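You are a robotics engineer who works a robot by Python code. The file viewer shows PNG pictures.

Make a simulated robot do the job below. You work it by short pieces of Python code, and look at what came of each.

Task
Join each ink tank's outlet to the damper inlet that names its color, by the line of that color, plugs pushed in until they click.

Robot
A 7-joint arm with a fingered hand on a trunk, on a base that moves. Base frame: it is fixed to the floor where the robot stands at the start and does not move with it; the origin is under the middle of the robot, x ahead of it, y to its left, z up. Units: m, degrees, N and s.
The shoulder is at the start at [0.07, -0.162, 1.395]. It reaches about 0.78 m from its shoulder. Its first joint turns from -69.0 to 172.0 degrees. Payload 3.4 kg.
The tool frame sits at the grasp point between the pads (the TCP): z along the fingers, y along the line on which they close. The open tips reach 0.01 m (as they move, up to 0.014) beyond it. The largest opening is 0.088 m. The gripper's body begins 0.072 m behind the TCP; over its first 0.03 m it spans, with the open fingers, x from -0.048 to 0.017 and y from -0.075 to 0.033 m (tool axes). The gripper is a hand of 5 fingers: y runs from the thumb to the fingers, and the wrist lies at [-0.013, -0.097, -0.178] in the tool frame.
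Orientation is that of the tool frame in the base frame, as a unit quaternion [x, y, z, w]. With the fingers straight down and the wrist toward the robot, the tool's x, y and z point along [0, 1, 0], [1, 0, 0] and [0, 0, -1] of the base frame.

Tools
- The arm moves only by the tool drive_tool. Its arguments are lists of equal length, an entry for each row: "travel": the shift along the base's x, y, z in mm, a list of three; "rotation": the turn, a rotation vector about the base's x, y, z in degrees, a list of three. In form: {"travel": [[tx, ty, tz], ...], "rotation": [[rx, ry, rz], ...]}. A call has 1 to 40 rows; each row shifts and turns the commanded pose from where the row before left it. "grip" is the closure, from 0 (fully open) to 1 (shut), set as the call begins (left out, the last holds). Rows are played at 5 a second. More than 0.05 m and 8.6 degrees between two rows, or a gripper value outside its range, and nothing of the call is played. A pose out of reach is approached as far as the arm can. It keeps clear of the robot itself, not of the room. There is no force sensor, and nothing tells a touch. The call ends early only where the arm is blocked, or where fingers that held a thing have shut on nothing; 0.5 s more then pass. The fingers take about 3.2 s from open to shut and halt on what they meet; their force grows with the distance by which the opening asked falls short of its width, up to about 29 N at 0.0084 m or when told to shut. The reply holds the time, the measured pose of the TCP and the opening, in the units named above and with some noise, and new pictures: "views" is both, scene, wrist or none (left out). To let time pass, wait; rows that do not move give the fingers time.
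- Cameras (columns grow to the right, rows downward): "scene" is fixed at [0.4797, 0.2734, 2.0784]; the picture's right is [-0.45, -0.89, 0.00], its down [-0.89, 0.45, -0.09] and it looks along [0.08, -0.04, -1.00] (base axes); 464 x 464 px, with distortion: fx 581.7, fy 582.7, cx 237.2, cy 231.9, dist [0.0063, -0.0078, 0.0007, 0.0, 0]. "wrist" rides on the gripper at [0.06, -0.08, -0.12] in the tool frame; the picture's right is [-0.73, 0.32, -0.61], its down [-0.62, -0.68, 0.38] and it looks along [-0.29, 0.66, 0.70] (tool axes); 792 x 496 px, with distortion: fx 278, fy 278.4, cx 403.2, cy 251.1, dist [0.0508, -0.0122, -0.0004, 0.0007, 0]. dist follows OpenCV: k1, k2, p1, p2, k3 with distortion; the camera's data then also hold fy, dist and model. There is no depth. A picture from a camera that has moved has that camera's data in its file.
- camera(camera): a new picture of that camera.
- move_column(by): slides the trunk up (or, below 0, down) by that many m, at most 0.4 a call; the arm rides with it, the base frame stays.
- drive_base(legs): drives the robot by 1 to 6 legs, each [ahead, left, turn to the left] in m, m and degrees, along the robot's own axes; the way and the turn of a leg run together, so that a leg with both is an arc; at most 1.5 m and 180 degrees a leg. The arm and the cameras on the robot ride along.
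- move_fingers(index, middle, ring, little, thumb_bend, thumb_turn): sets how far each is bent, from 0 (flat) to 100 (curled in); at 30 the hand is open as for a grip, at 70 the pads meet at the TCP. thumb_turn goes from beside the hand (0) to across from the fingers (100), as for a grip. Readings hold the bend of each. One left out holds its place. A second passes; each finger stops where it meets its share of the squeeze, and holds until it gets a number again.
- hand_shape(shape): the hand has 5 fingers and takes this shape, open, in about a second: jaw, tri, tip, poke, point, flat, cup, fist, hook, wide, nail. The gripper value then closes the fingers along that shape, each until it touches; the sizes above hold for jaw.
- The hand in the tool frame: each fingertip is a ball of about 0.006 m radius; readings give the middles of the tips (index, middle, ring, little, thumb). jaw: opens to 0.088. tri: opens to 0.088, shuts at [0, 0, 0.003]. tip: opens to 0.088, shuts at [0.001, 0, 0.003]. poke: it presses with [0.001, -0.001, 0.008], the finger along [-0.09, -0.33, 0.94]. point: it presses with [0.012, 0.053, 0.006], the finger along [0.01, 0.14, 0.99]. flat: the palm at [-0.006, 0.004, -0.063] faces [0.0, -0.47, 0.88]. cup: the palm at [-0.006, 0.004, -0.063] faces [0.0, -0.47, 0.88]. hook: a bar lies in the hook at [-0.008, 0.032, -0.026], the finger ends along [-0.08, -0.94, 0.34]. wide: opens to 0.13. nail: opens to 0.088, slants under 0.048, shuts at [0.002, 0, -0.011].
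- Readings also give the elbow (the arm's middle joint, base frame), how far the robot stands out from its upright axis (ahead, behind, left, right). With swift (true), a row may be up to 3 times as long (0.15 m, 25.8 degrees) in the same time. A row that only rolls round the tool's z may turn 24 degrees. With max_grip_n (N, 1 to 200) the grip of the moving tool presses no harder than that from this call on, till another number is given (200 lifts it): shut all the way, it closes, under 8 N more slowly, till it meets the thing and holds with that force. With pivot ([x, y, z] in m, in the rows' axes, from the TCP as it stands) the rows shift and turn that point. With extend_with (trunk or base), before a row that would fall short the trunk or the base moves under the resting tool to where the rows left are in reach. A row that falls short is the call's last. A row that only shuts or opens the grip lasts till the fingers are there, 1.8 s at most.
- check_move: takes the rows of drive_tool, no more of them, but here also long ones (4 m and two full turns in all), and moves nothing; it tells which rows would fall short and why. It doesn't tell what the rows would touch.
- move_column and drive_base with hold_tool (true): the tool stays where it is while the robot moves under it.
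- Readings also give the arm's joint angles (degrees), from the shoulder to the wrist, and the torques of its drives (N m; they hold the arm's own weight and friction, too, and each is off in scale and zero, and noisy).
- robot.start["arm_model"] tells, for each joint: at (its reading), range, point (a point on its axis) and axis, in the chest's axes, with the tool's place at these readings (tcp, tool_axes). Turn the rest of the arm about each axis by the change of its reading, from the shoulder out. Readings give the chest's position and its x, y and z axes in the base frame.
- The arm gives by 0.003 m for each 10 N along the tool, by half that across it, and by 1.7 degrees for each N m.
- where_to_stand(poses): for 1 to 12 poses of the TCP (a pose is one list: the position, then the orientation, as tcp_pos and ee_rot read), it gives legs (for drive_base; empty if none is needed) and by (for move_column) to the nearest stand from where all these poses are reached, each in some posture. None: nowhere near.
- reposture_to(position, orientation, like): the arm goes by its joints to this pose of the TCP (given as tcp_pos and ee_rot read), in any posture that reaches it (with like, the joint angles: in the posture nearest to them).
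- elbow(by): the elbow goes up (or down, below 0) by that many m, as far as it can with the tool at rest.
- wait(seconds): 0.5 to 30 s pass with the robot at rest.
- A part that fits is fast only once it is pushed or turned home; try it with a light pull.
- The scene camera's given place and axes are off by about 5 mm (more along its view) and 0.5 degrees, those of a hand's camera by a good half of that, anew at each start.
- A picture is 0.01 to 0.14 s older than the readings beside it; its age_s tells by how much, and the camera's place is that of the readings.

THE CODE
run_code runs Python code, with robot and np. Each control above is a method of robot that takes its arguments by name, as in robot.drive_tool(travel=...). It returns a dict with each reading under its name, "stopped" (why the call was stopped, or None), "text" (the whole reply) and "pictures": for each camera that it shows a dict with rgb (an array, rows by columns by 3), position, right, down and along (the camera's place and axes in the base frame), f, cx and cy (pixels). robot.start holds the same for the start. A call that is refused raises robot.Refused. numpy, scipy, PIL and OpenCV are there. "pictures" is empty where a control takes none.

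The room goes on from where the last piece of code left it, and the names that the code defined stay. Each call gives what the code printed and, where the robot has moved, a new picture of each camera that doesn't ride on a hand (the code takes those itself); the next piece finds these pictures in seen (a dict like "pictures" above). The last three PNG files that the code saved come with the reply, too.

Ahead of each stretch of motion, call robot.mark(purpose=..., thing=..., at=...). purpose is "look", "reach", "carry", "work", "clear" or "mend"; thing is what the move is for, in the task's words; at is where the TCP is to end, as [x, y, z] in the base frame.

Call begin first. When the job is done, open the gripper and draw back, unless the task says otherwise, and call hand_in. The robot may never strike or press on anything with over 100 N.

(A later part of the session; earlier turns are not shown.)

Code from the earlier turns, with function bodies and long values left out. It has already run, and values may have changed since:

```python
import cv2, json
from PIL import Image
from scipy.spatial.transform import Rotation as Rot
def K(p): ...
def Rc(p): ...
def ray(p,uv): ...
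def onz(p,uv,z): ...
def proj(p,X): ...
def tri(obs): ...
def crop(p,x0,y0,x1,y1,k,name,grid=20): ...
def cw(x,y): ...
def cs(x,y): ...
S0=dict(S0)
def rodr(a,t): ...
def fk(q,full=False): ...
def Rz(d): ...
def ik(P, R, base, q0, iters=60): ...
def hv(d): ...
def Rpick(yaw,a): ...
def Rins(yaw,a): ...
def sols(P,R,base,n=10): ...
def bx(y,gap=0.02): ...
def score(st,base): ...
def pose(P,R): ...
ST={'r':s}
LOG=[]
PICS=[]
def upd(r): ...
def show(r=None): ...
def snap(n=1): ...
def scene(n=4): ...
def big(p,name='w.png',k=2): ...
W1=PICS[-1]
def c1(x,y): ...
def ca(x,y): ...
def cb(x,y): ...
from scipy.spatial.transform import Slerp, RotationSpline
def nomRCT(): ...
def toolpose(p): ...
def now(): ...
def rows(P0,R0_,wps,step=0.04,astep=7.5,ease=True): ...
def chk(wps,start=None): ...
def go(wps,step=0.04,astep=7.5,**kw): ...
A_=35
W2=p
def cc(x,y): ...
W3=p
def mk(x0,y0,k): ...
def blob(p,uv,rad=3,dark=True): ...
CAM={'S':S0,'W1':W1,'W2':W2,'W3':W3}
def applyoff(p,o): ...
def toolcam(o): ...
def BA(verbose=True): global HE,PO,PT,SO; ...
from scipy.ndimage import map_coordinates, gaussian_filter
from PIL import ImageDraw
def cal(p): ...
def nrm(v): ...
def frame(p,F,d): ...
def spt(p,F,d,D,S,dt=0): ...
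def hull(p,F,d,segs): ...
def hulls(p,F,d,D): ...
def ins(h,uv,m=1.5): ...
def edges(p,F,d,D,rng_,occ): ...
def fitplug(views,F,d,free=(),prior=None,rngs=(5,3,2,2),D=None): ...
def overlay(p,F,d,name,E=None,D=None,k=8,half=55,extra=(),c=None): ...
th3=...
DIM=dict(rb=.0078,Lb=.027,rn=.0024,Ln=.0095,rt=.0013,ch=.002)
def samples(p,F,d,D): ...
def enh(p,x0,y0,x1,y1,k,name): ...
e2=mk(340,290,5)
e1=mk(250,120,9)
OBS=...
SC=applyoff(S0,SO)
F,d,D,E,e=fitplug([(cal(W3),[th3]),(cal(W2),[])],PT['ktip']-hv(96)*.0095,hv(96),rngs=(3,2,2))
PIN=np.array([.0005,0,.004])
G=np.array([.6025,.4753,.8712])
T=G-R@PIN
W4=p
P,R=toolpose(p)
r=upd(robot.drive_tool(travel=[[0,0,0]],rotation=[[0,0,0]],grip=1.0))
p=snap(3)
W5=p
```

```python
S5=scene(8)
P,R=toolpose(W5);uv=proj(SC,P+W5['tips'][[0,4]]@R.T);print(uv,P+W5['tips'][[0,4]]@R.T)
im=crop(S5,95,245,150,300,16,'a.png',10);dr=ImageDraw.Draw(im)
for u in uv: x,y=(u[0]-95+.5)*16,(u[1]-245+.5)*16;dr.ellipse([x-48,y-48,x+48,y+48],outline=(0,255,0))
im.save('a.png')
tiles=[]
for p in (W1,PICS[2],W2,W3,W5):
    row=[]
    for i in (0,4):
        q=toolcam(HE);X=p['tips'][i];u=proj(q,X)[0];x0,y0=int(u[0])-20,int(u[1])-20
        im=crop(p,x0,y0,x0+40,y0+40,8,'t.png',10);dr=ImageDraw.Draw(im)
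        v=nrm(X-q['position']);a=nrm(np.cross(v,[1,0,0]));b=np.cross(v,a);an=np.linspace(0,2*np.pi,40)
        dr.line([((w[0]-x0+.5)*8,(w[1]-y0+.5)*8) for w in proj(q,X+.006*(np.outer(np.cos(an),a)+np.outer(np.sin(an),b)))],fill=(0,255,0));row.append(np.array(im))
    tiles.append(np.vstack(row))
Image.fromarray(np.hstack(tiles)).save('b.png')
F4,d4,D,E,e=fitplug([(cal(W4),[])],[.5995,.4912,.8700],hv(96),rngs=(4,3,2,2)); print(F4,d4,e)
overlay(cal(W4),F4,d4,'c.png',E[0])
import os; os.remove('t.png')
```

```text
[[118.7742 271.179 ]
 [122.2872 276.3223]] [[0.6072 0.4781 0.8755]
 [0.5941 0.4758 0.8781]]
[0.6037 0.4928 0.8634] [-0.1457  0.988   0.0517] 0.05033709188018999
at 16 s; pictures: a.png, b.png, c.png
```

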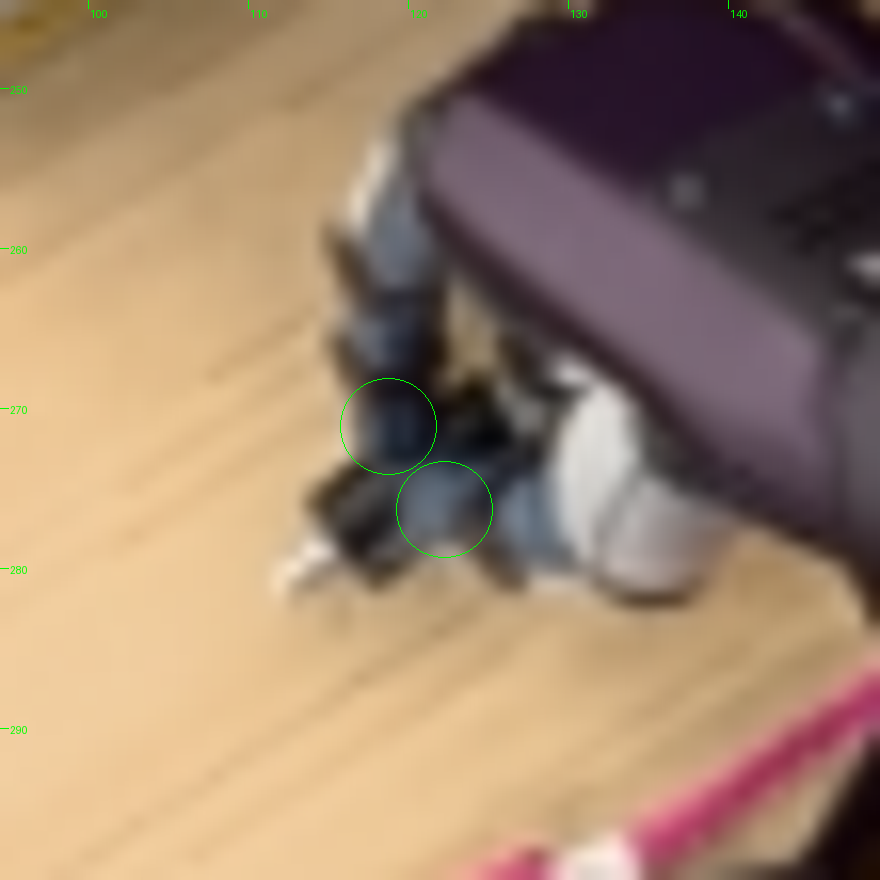

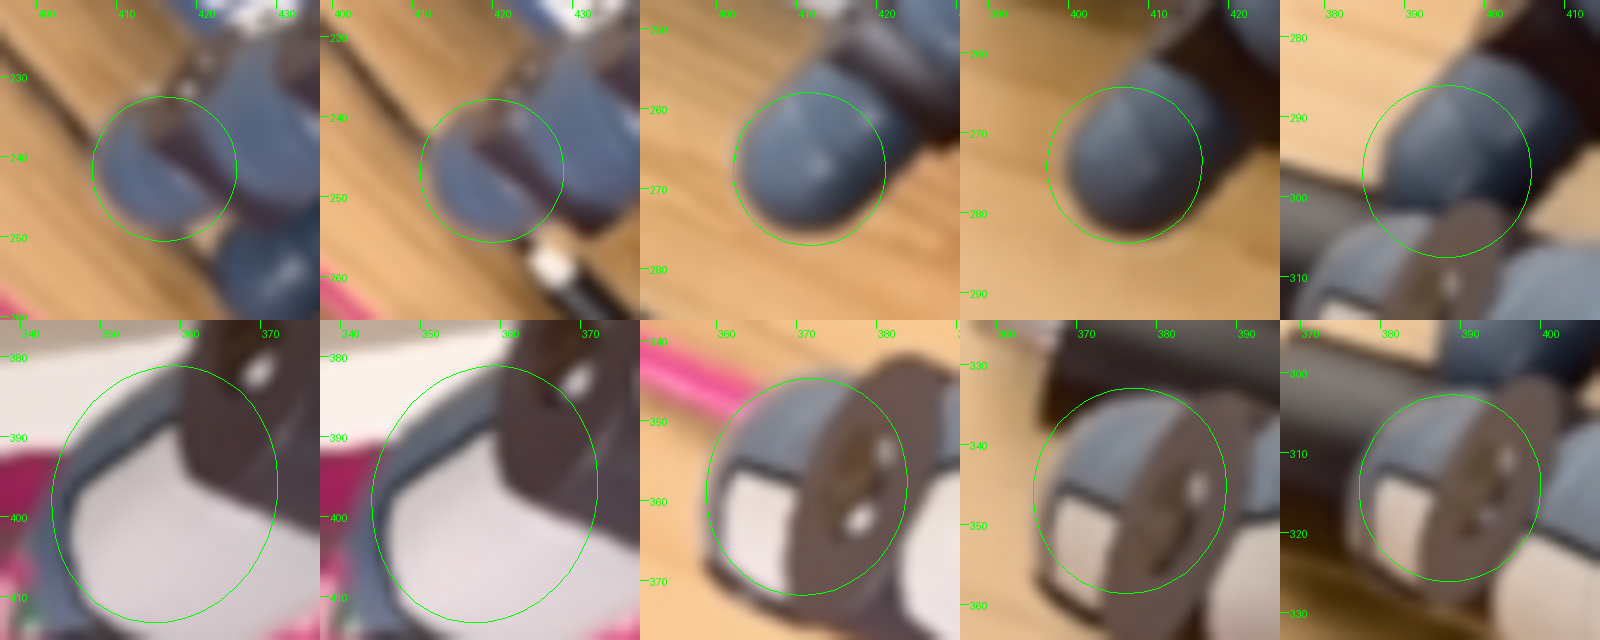

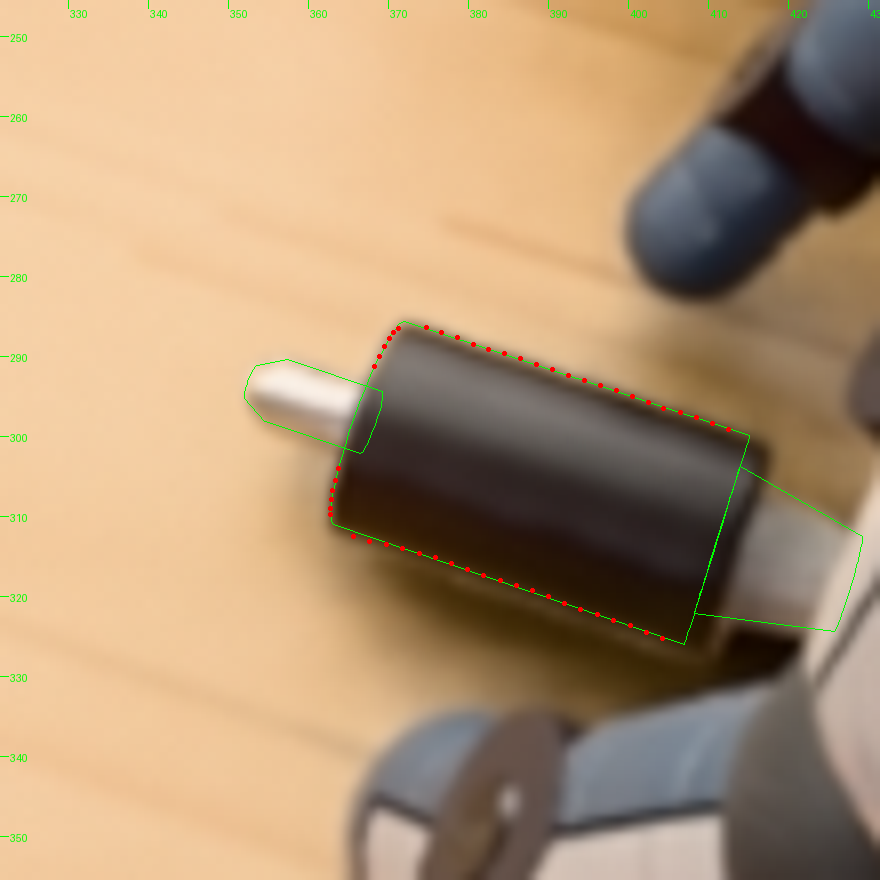

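```python
HANDPOLY=np.array([(350,345),(372,295),(385,262),(410,232),(440,208),(478,186),(530,184),(600,205),(715,245),(791,222),(791,495),(612,495),(610,450),(560,420),(522,352),(440,390),(395,388),(355,372)],np.int32)
def ortho(p,z,x0,x1,y0,y1,res=.0005):
    xs=np.arange(x1,x0,-res);ys=np.arange(y1,y0,-res);X,Y=np.meshgrid(xs,ys,indexing='ij')
    uv=proj(p,np.c_[X.ravel(),Y.ravel(),np.full(X.size,z)]).reshape(X.shape+(2,)).astype(np.float32)
    im=cv2.remap(p['rgb'].astype(np.float32),uv[...,0],uv[...,1],cv2.INTER_CUBIC);return im
def hp(a,s=12,g=6): return np.clip(128+(a-gaussian_filter(a,(s,s,0))).mean(2)*g,0,255).astype(np.uint8)
T_=[hp(ortho(cal(p),.863,.50,.68,.40,.59)) for p in (W2,W3,W4,W5)]+[hp(ortho(cal(W1),.863,.50,.68,.40,.59)),hp(ortho(SC,.863,.50,.68,.40,.59))]
M=np.vstack([np.hstack(T_[:3]),np.hstack(T_[3:])]);M=cv2.cvtColor(M,cv2.COLOR_GRAY2RGB);h,w=T_[0].shape
for i in range(2):
  for j in range(3):
    for a in range(0,h,40):
      for b in range(0,w,40): cv2.circle(M,(j*w+b,i*h+a),1,(255,0,0),-1)
Image.fromarray(M).resize((int(M.shape[1]*1.5),int(M.shape[0]*1.5)),Image.BICUBIC).save('a.png')
big(W4,'b.png')
```

```text
at 16 s; pictures: a.png, b.png
```

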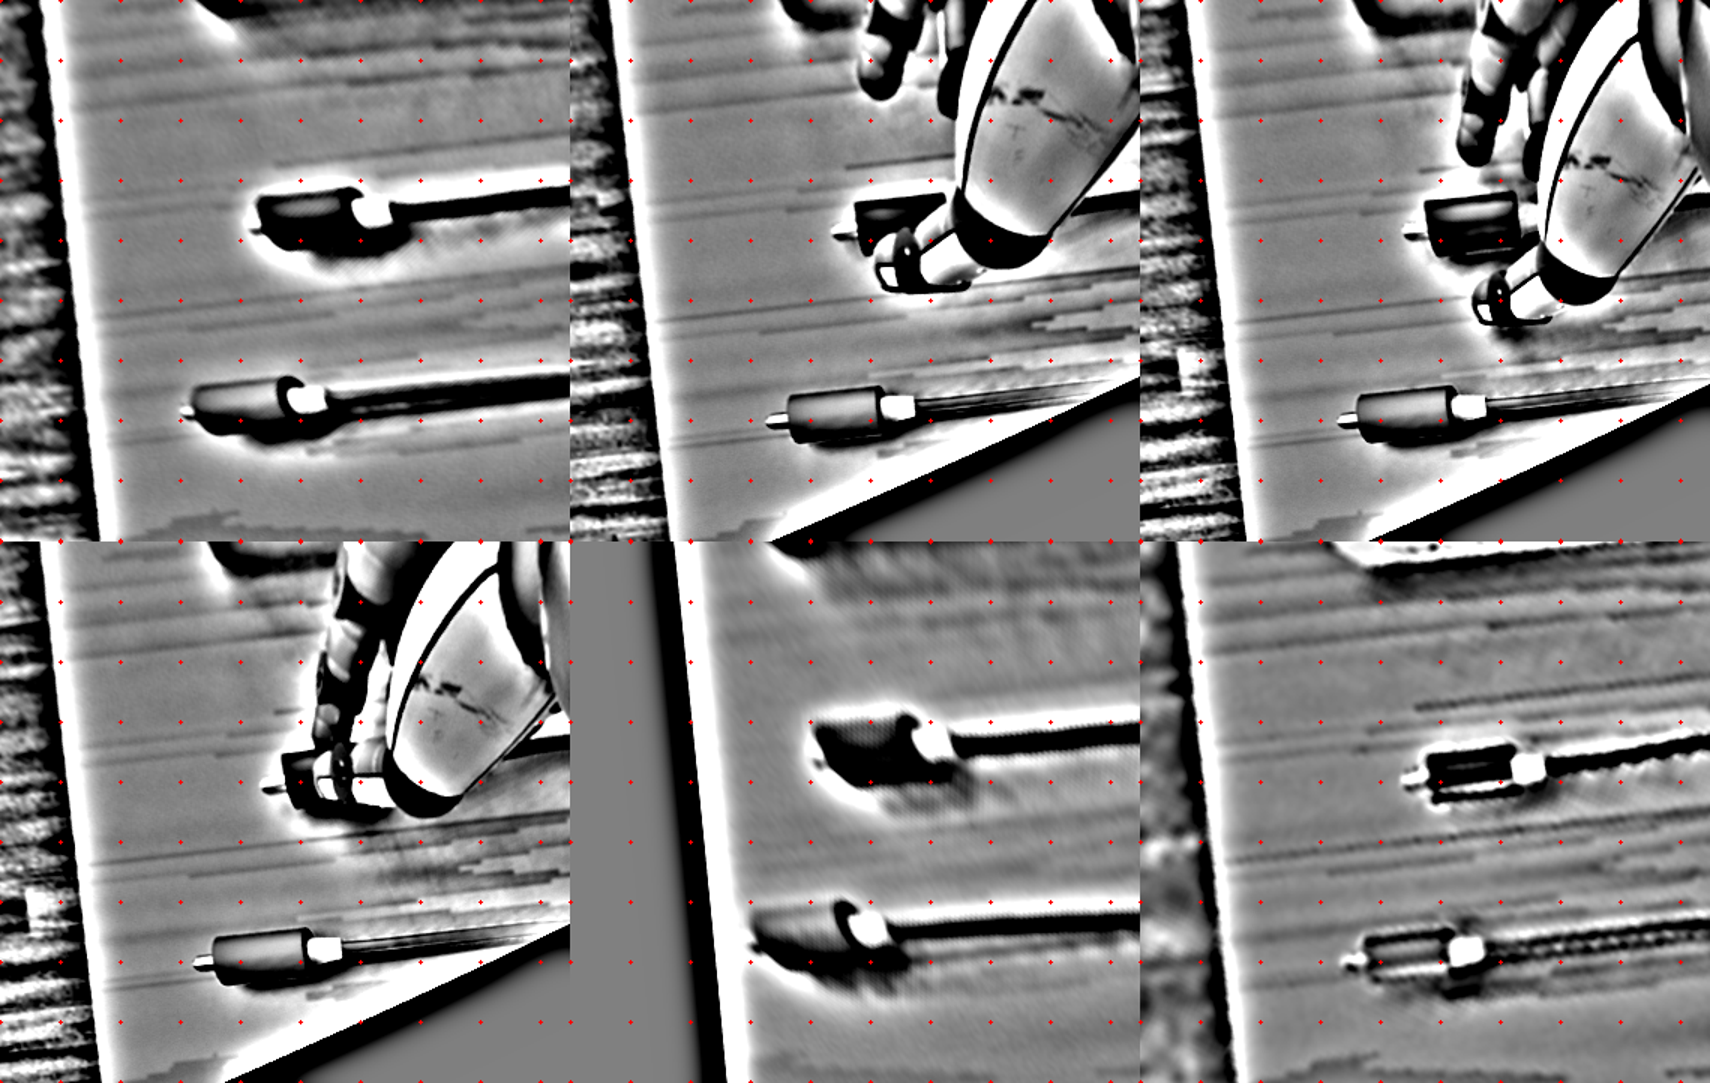

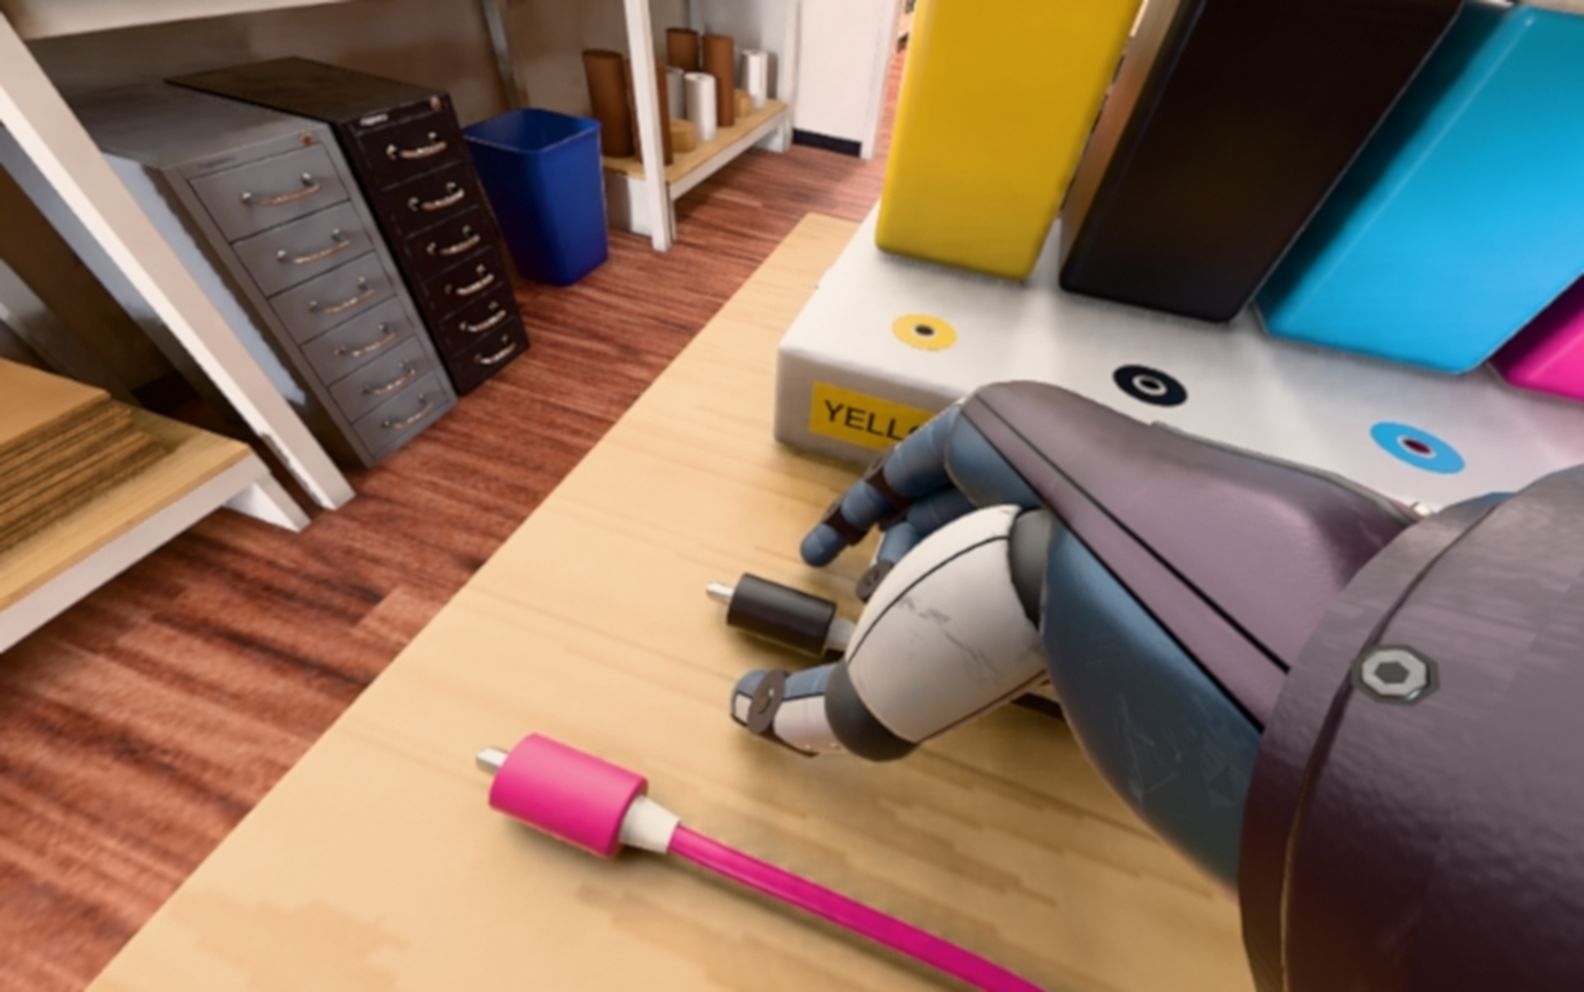

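```python
robot.mark(purpose='mend',thing="black line's left plug",at=[.601,.473,.869])
r=upd(robot.drive_tool(travel=[[0,0,0]],rotation=[[0,0,0]],grip=0.66)); show(); print(r['fingertips'],r['bend'])
p=snap(3); W6=p; print(toolpose(p)[0])
DIM['rb']=.0076
def flat(z,w=.0007): return lambda F,d:np.array([(F[2]-d[2]*.0135-z)/w,d[2]/.02])
F,d,D,E,e=fitplug([(cal(p),[])],[.598,.4912,.8705],hv(99),prior=flat(.8705)); print(F,d,e)
overlay(cal(p),F,d,'a.png',E[0])
```

```text
t 16.9 tcp [0.6031, 0.4728, 0.8749] [0.638, 0.709, 0.202, -0.221] gap 0.0307 q [48.6, 37.2, -86.9, 84.8, 14.5, -25.5, 104.2] tau [9.03, 3.22, 4.66, 3.4, -0.21, 0.49, 0.05] elbow [0.3986, 0.1536, 1.1357] chest [0.0702, 0.4124, 1.3073] [0.0702, 0.4164, 11.8]
[[-0.0008, 0.0213, 0.003], [-0.0072, -0.0032, -0.0407], [-0.0207, -0.0065, -0.0466], [-0.0308, -0.0066, -0.0516], [0.0, -0.0221, 0.003]] [56.0, 93.0, 95.0, 96.0, 57.0, 100.0]
[0.602  0.4738 0.8745]
[0.6009 0.4918 0.8687] [-0.1102  0.9939 -0.0006] 0.11607847585260044
at 17 s; pictures: scene, a.png
```

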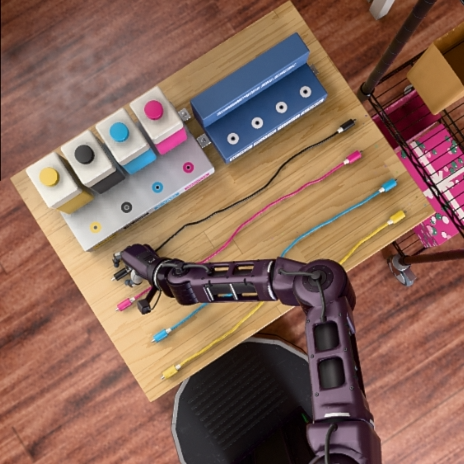

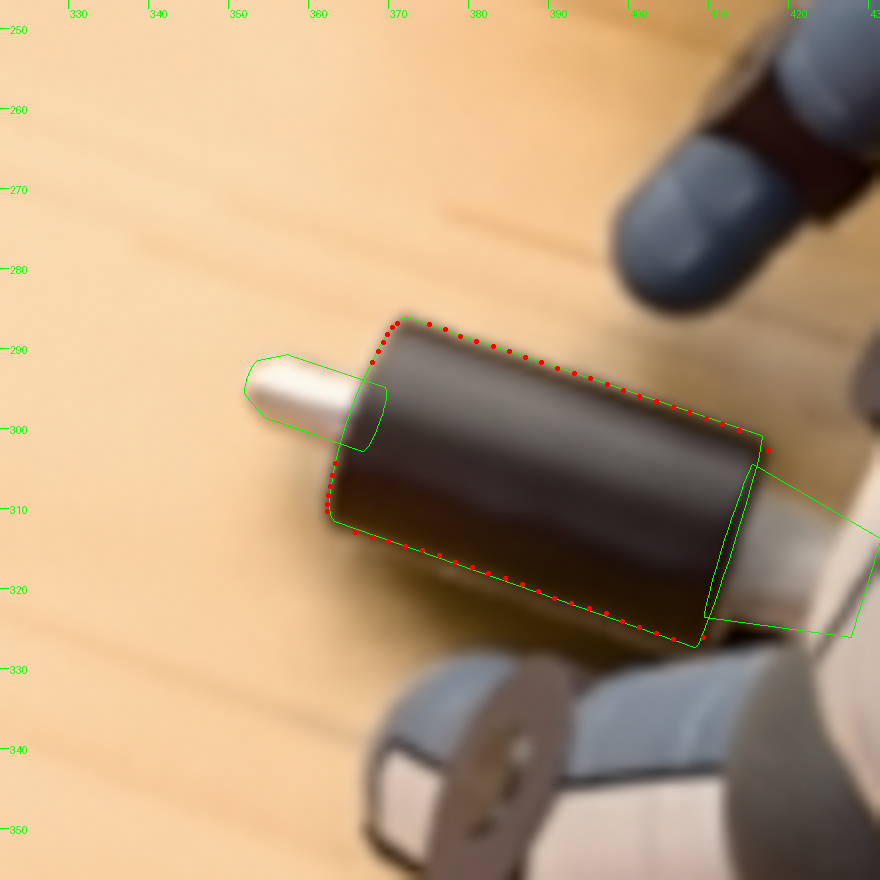

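```python
def rel(rows_,rot=None,**kw):
    r=upd(robot.drive_tool(travel=[list(map(float,x)) for x in rows_],rotation=rot or [[0,0,0]]*len(rows_),**kw)); p=snap(3); show(); print('cam tcp',toolpose(p)[0],'fk',fkw(r)[0],'tips',r['fingertips'][0],r['fingertips'][4],r['bend']); return p
CH=dict(p=np.array([.0691,.4126,1.306]),h=11.95)
def fkw(r):
    P,R=fk(r['joint angles']);B=Rz(CH['h']);return B@P+CH['p'],B@R
def force(r,r0):
    P,R,pts,axs=fk(r['joint angles'],True);J=np.cross(axs,P-pts)@Rz(CH['h']).T
    w=1/np.array([.5,.5,.3,.3,.1,.1,.1]);return -np.linalg.lstsq(J*w[:,None],w*(np.array(r['joint torques'])-r0['joint torques']),rcond=None)[0]
r0=ST['r']; print(fkw(r0)[0], force(LOG[-2],r0))
p=rel([[0,0,-2],[0,0,-2]]); W7=p; print(force(ST['r'],r0))
crop(p,320,240,440,360,8,'a.png',10)
```

```text
[0.6022 0.4749 0.8746] [0.1775 0.4232 5.7165]
t 17.6 tcp [0.6026, 0.474, 0.8715] [0.638, 0.709, 0.201, -0.222] gap 0.0301 q [48.1, 36.9, -86.7, 84.0, 14.2, -24.8, 104.2] tau [8.75, 3.77, 4.08, 3.02, -0.12, 0.49, -0.01] elbow [0.3999, 0.1543, 1.132] chest [0.0702, 0.4123, 1.3073] [0.0702, 0.4164, 11.8]
cam tcp [0.6028 0.4734 0.8702] fk [0.6017 0.4749 0.8709] tips [-0.0008, 0.0213, 0.003] [0.0, -0.0221, 0.003] [56.0, 93.0, 95.0, 96.0, 57.0, 100.0]
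[0.9013 0.8766 0.1951]
at 18 s; pictures: scene, a.png
```

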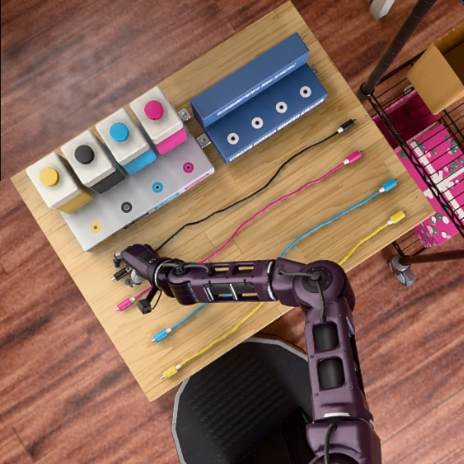

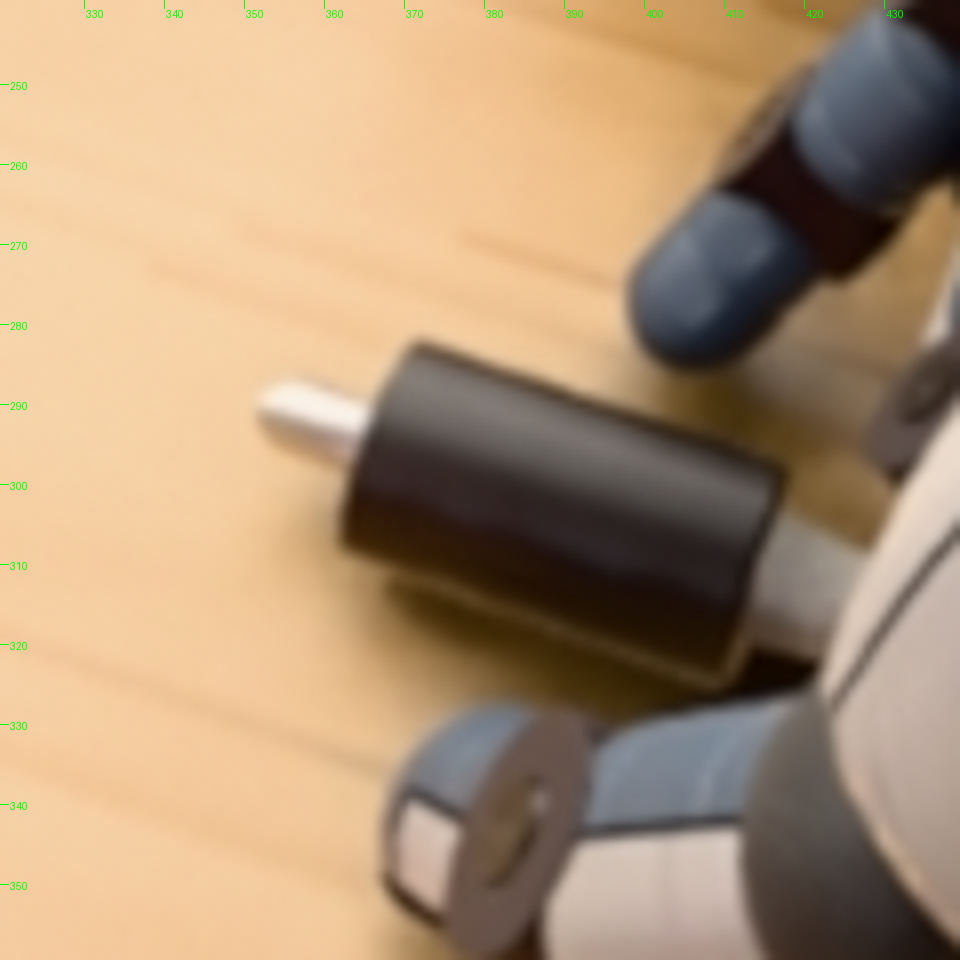

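```python
p=rel([[0,0,-2.5]]); W8=p; print(force(ST['r'],r0))
crop(p,320,240,440,360,8,'a.png',10)
```

```text
t 18.1 tcp [0.6027, 0.4735, 0.871] [0.638, 0.709, 0.2, -0.223] gap 0.0302 q [48.1, 36.8, -86.7, 83.7, 14.3, -24.7, 104.1] tau [8.04, 2.24, 3.1, 2.41, -0.07, 0.33, -0.06] elbow [0.3999, 0.1543, 1.132] chest [0.0686, 0.413, 1.3068] [0.0702, 0.4164, 11.8]
cam tcp [0.6029 0.473  0.8697] fk [0.6025 0.4746 0.8701] tips [-0.0008, 0.0213, 0.003] [0.001, -0.0221, 0.0031] [56.0, 93.0, 95.0, 96.0, 57.0, 100.0]
[-2.2563 -3.3785  6.4108]
at 18 s; pictures: scene, a.png
```

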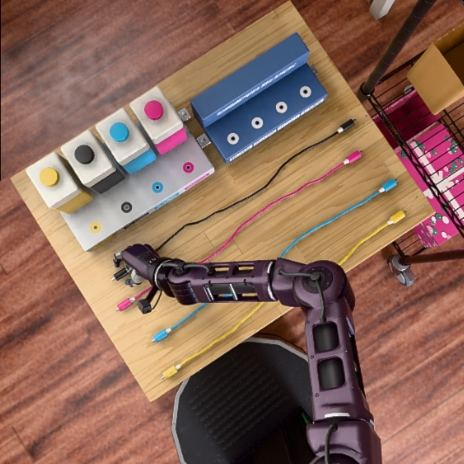

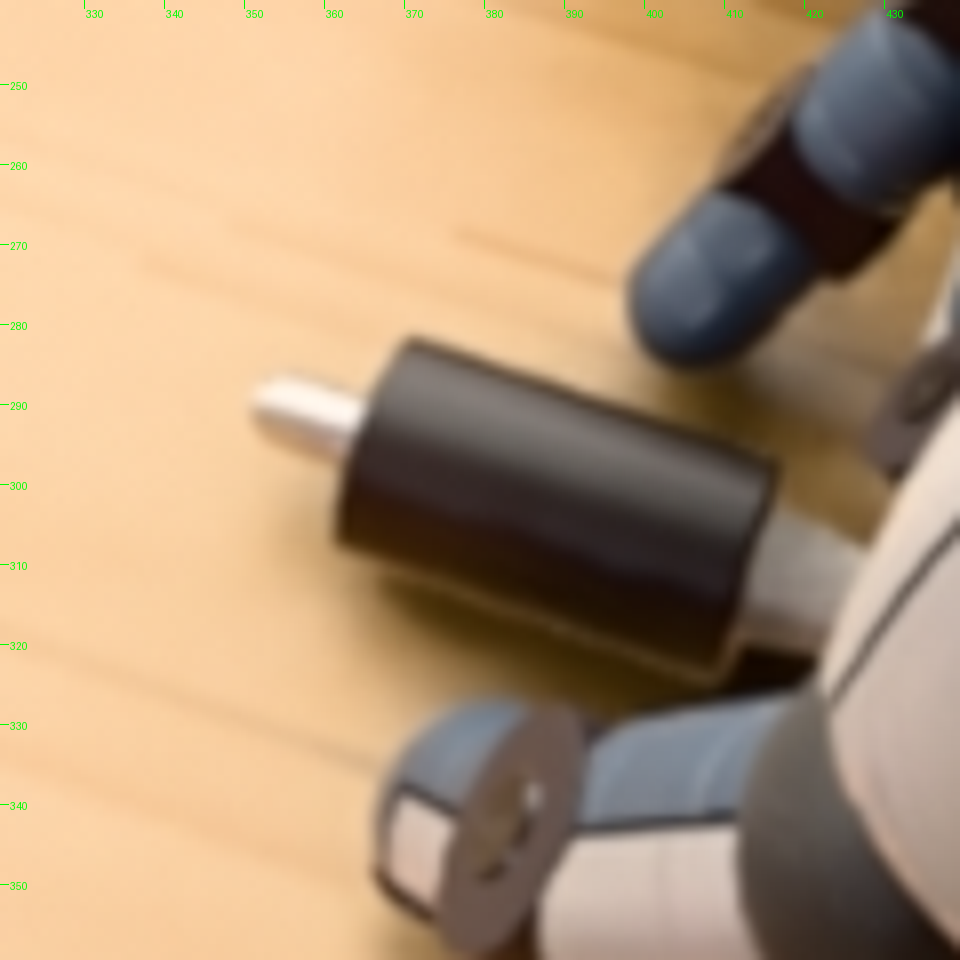

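```python
p=rel([[0,0,0]],grip=1.0,max_grip_n=7); W9=p; print(force(ST['r'],r0))
crop(p,320,240,440,360,8,'a.png',10)
```

```text
t 19.9 tcp [0.602, 0.473, 0.8697] [0.638, 0.709, 0.201, -0.222] gap 0.0115 q [47.9, 36.8, -86.6, 83.6, 14.2, -24.5, 104.1] tau [7.84, 3.55, 4.02, 2.06, -0.27, 0.09, -0.01] elbow [0.3958, 0.1532, 1.1313] chest [0.0689, 0.4141, 1.307] [0.0702, 0.4164, 11.9]
cam tcp [0.602  0.4728 0.8681] fk [0.6019 0.4744 0.8692] tips [0.0016, 0.0099, 0.0034] [0.0021, -0.0138, 0.0028] [65.0, 97.0, 98.0, 99.0, 64.0, 100.0]
[-2.6437 -1.1617  4.6727]
at 20 s; pictures: scene, a.png
```

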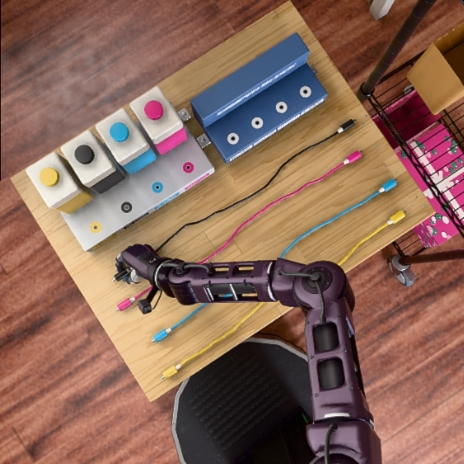

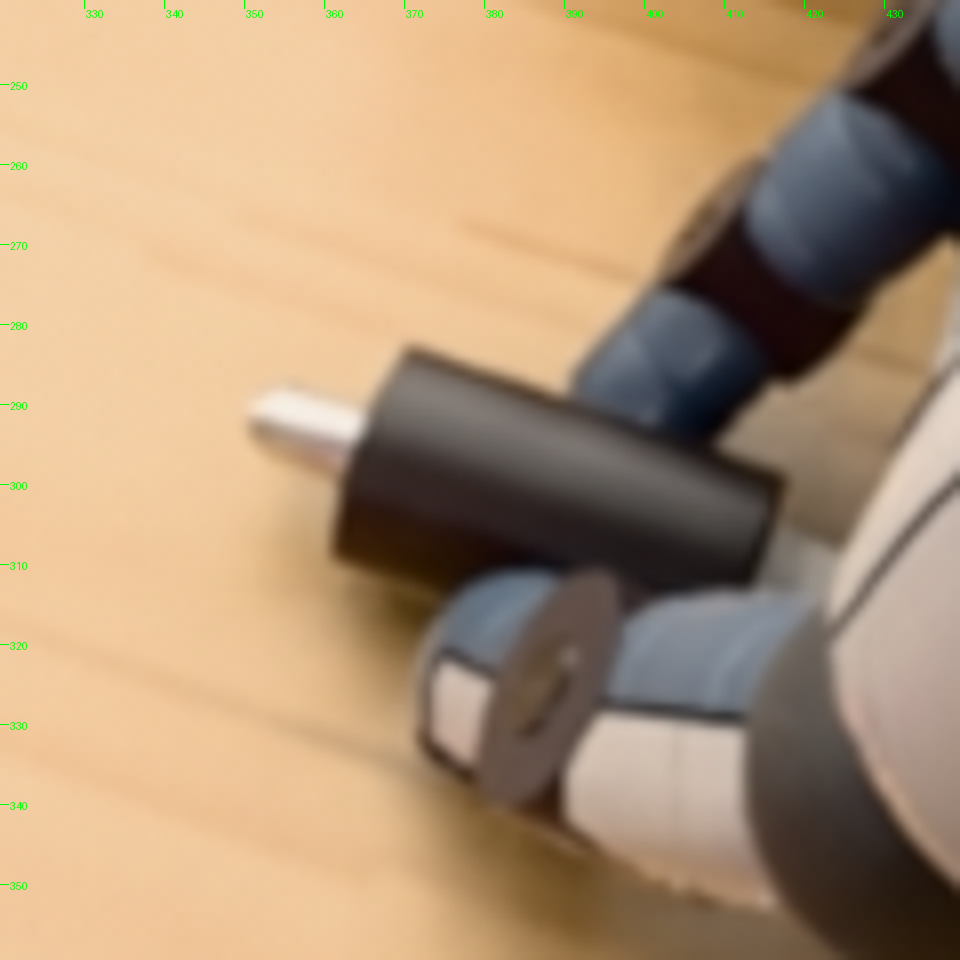

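```python
robot.mark(purpose='carry',thing="black line's left plug to the black tank's outlet",at=[.711,.403,.945])
p=rel([[0,-1,6],[0,-3,12],[0,-6,18],[0,-5,14]],max_grip_n=14); W10=p; print(force(ST['r'],r0))
crop(p,320,240,440,360,8,'a.png',10); big(p)
```

```text
t 21.2 tcp [0.6026, 0.4575, 0.9181] [0.639, 0.709, 0.202, -0.221] gap 0.0093 q [54.1, 43.3, -89.1, 94.1, 19.5, -29.1, 103.5] tau [9.51, 3.55, 4.78, 2.9, -0.16, 0.6, 0.01] elbow [0.4014, 0.1273, 1.1607] chest [0.0706, 0.4131, 1.3067] [0.0702, 0.4164, 11.8]
cam tcp [0.6029 0.4571 0.9177] fk [0.6025 0.4587 0.9181] tips [0.0004, 0.0102, 0.0036] [0.0017, -0.0126, 0.0026] [64.0, 100.0, 100.0, 100.0, 64.0, 100.0]
[-0.5301 -0.0863 -0.1303]
at 21 s; pictures: scene, a.png, w.png
```

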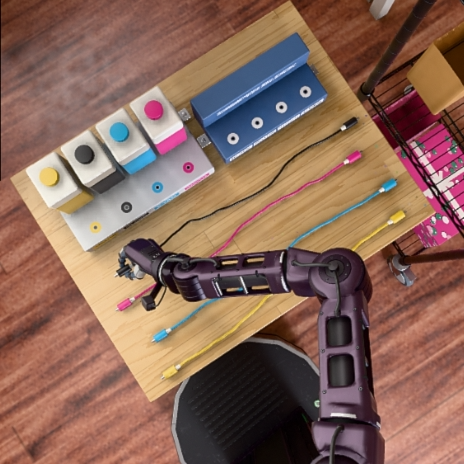

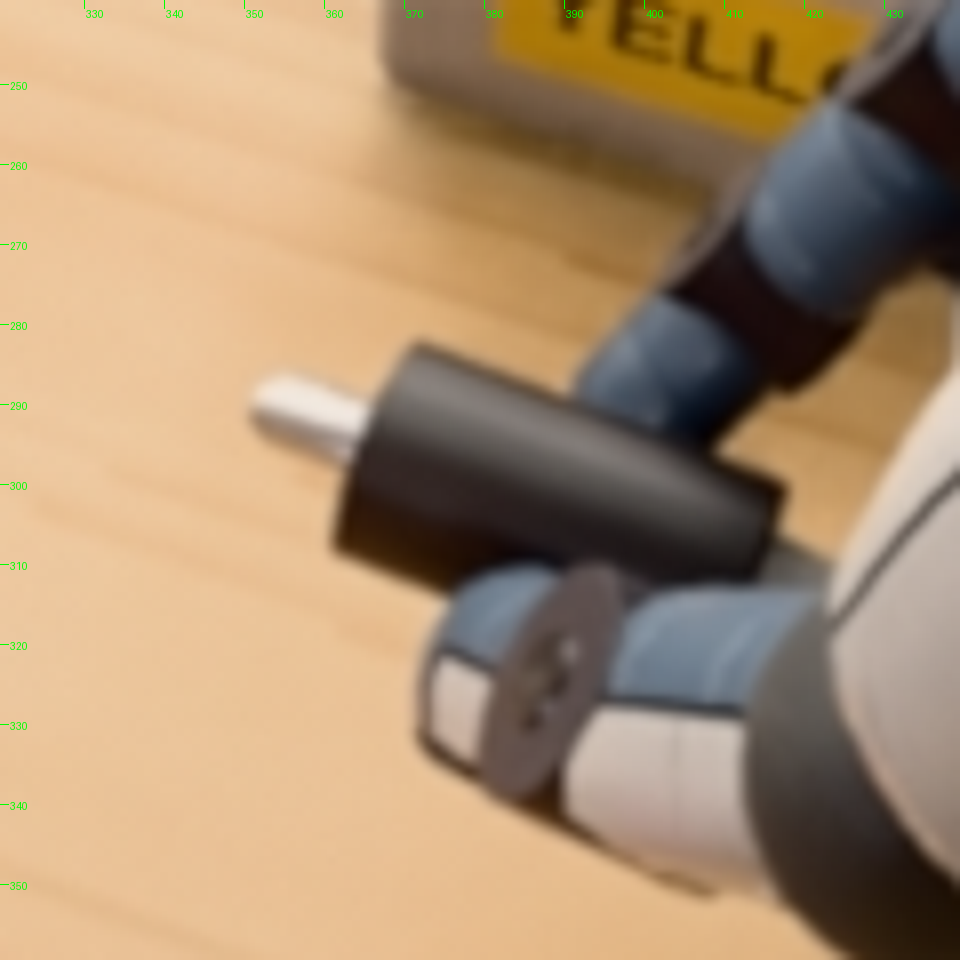

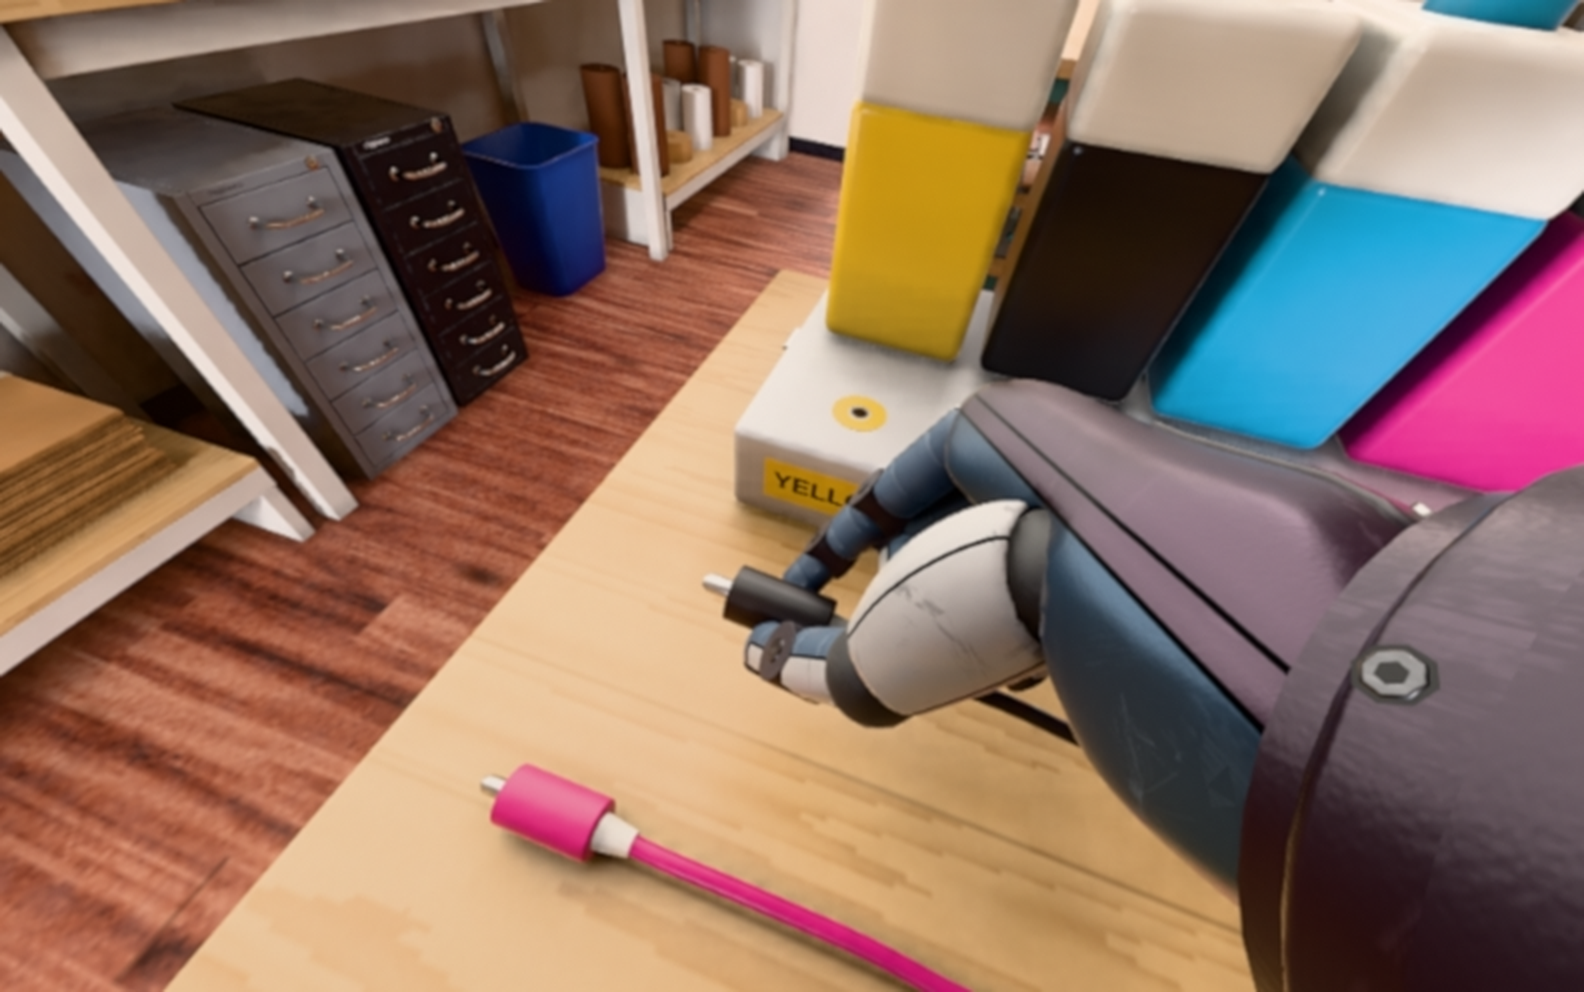

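```python
c8=mk(320,240,8)
THUMB=[c8(*u) for u in [(415,740),(420,650),(450,590),(510,560),(600,555),(660,585),(820,580),(860,470),(960,470),(960,900),(600,900)]]
def inhand(p,init=None,name='a.png',sd=2.):
    q=toolcam(HE);q['rgb']=p['rgb'];m=p['tips'][[0,4]].mean(0)
    d0=np.array([np.cos(np.radians(A_)),0,np.sin(np.radians(A_))]);F0,d0=init or (m+d0*.016,d0)
    def pr(F,d):
        v=m-F;v=v-d*(v@d);return np.r_[v/np.array([.002,.0005,.002]),d[1]/np.radians(sd)]
    F,d,D,E,e=fitplug([(q,[THUMB])],F0,d0,prior=pr,rngs=(6,4,3,2,2))
    v=F+d*((m-F)@d)-m
    print('in hand F',F*1000,'a %.1f side %.1f pinch at %.1f'%(np.degrees(np.arctan2(d[2],d[0])),np.degrees(np.arcsin(d[1])),(F-m)@d*1000),'off',(v*1000).round(1),'e %.2f'%e,len(E[0]))
    if name: overlay(q,F,d,name,E[0])
    return F,d
H9=inhand(W9); H=inhand(W10)
P,R=now(); Re=Rins(-15,A_); Rm=Slerp([0,1],Rot.from_matrix([R,Re]))(.55).as_matrix()
chk([([.65,.42,.96],Rm),([.705,.403,.955],Re)])
p=go([([.65,.42,.96],Rm)],max_grip_n=22); W11=p; big(p); H=inhand(p,H)
```

```text
in hand F [15.0568 -1.8376  8.9936] a 34.3 side -0.0 pinch at 14.2 off [ 1.5  0.1 -2.1] e 0.08 34
in hand F [15.6508 -2.1893  7.8104] a 31.0 side 0.5 pinch at 14.9 off [ 1.8 -1.1 -3. ] e 0.16 37
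every row is in reach
fingertips at the last pose, as now bent (base frame): [[0.71, 0.413, 0.955], [0.655, 0.415, 0.963], [0.649, 0.413, 0.977], [0.645, 0.415, 0.987], [0.703, 0.39, 0.954]]
11 rows; err mm [0.1 0.  0.7] deg [ 0.29  0.21 -0.02]
t 23.9 tcp [0.6481, 0.4203, 0.9619] [0.411, 0.846, 0.051, 0.336] gap 0.009 q [64.9, 38.2, -105.1, 101.7, -13.2, -62.3, 71.2] tau [9.85, 2.73, 5.22, 2.3, -0.49, 0.0, 0.06] elbow [0.431, 0.1533, 1.191] chest [0.0706, 0.4133, 1.3071] [0.0702, 0.4164, 11.8]
in hand F [17.6296 -3.6476  4.6383] a 27.7 side -0.7 pinch at 14.6 off [ 2.8 -2.2 -5.4] e 0.15 39
at 24 s; pictures: scene, w.png, a.png
```

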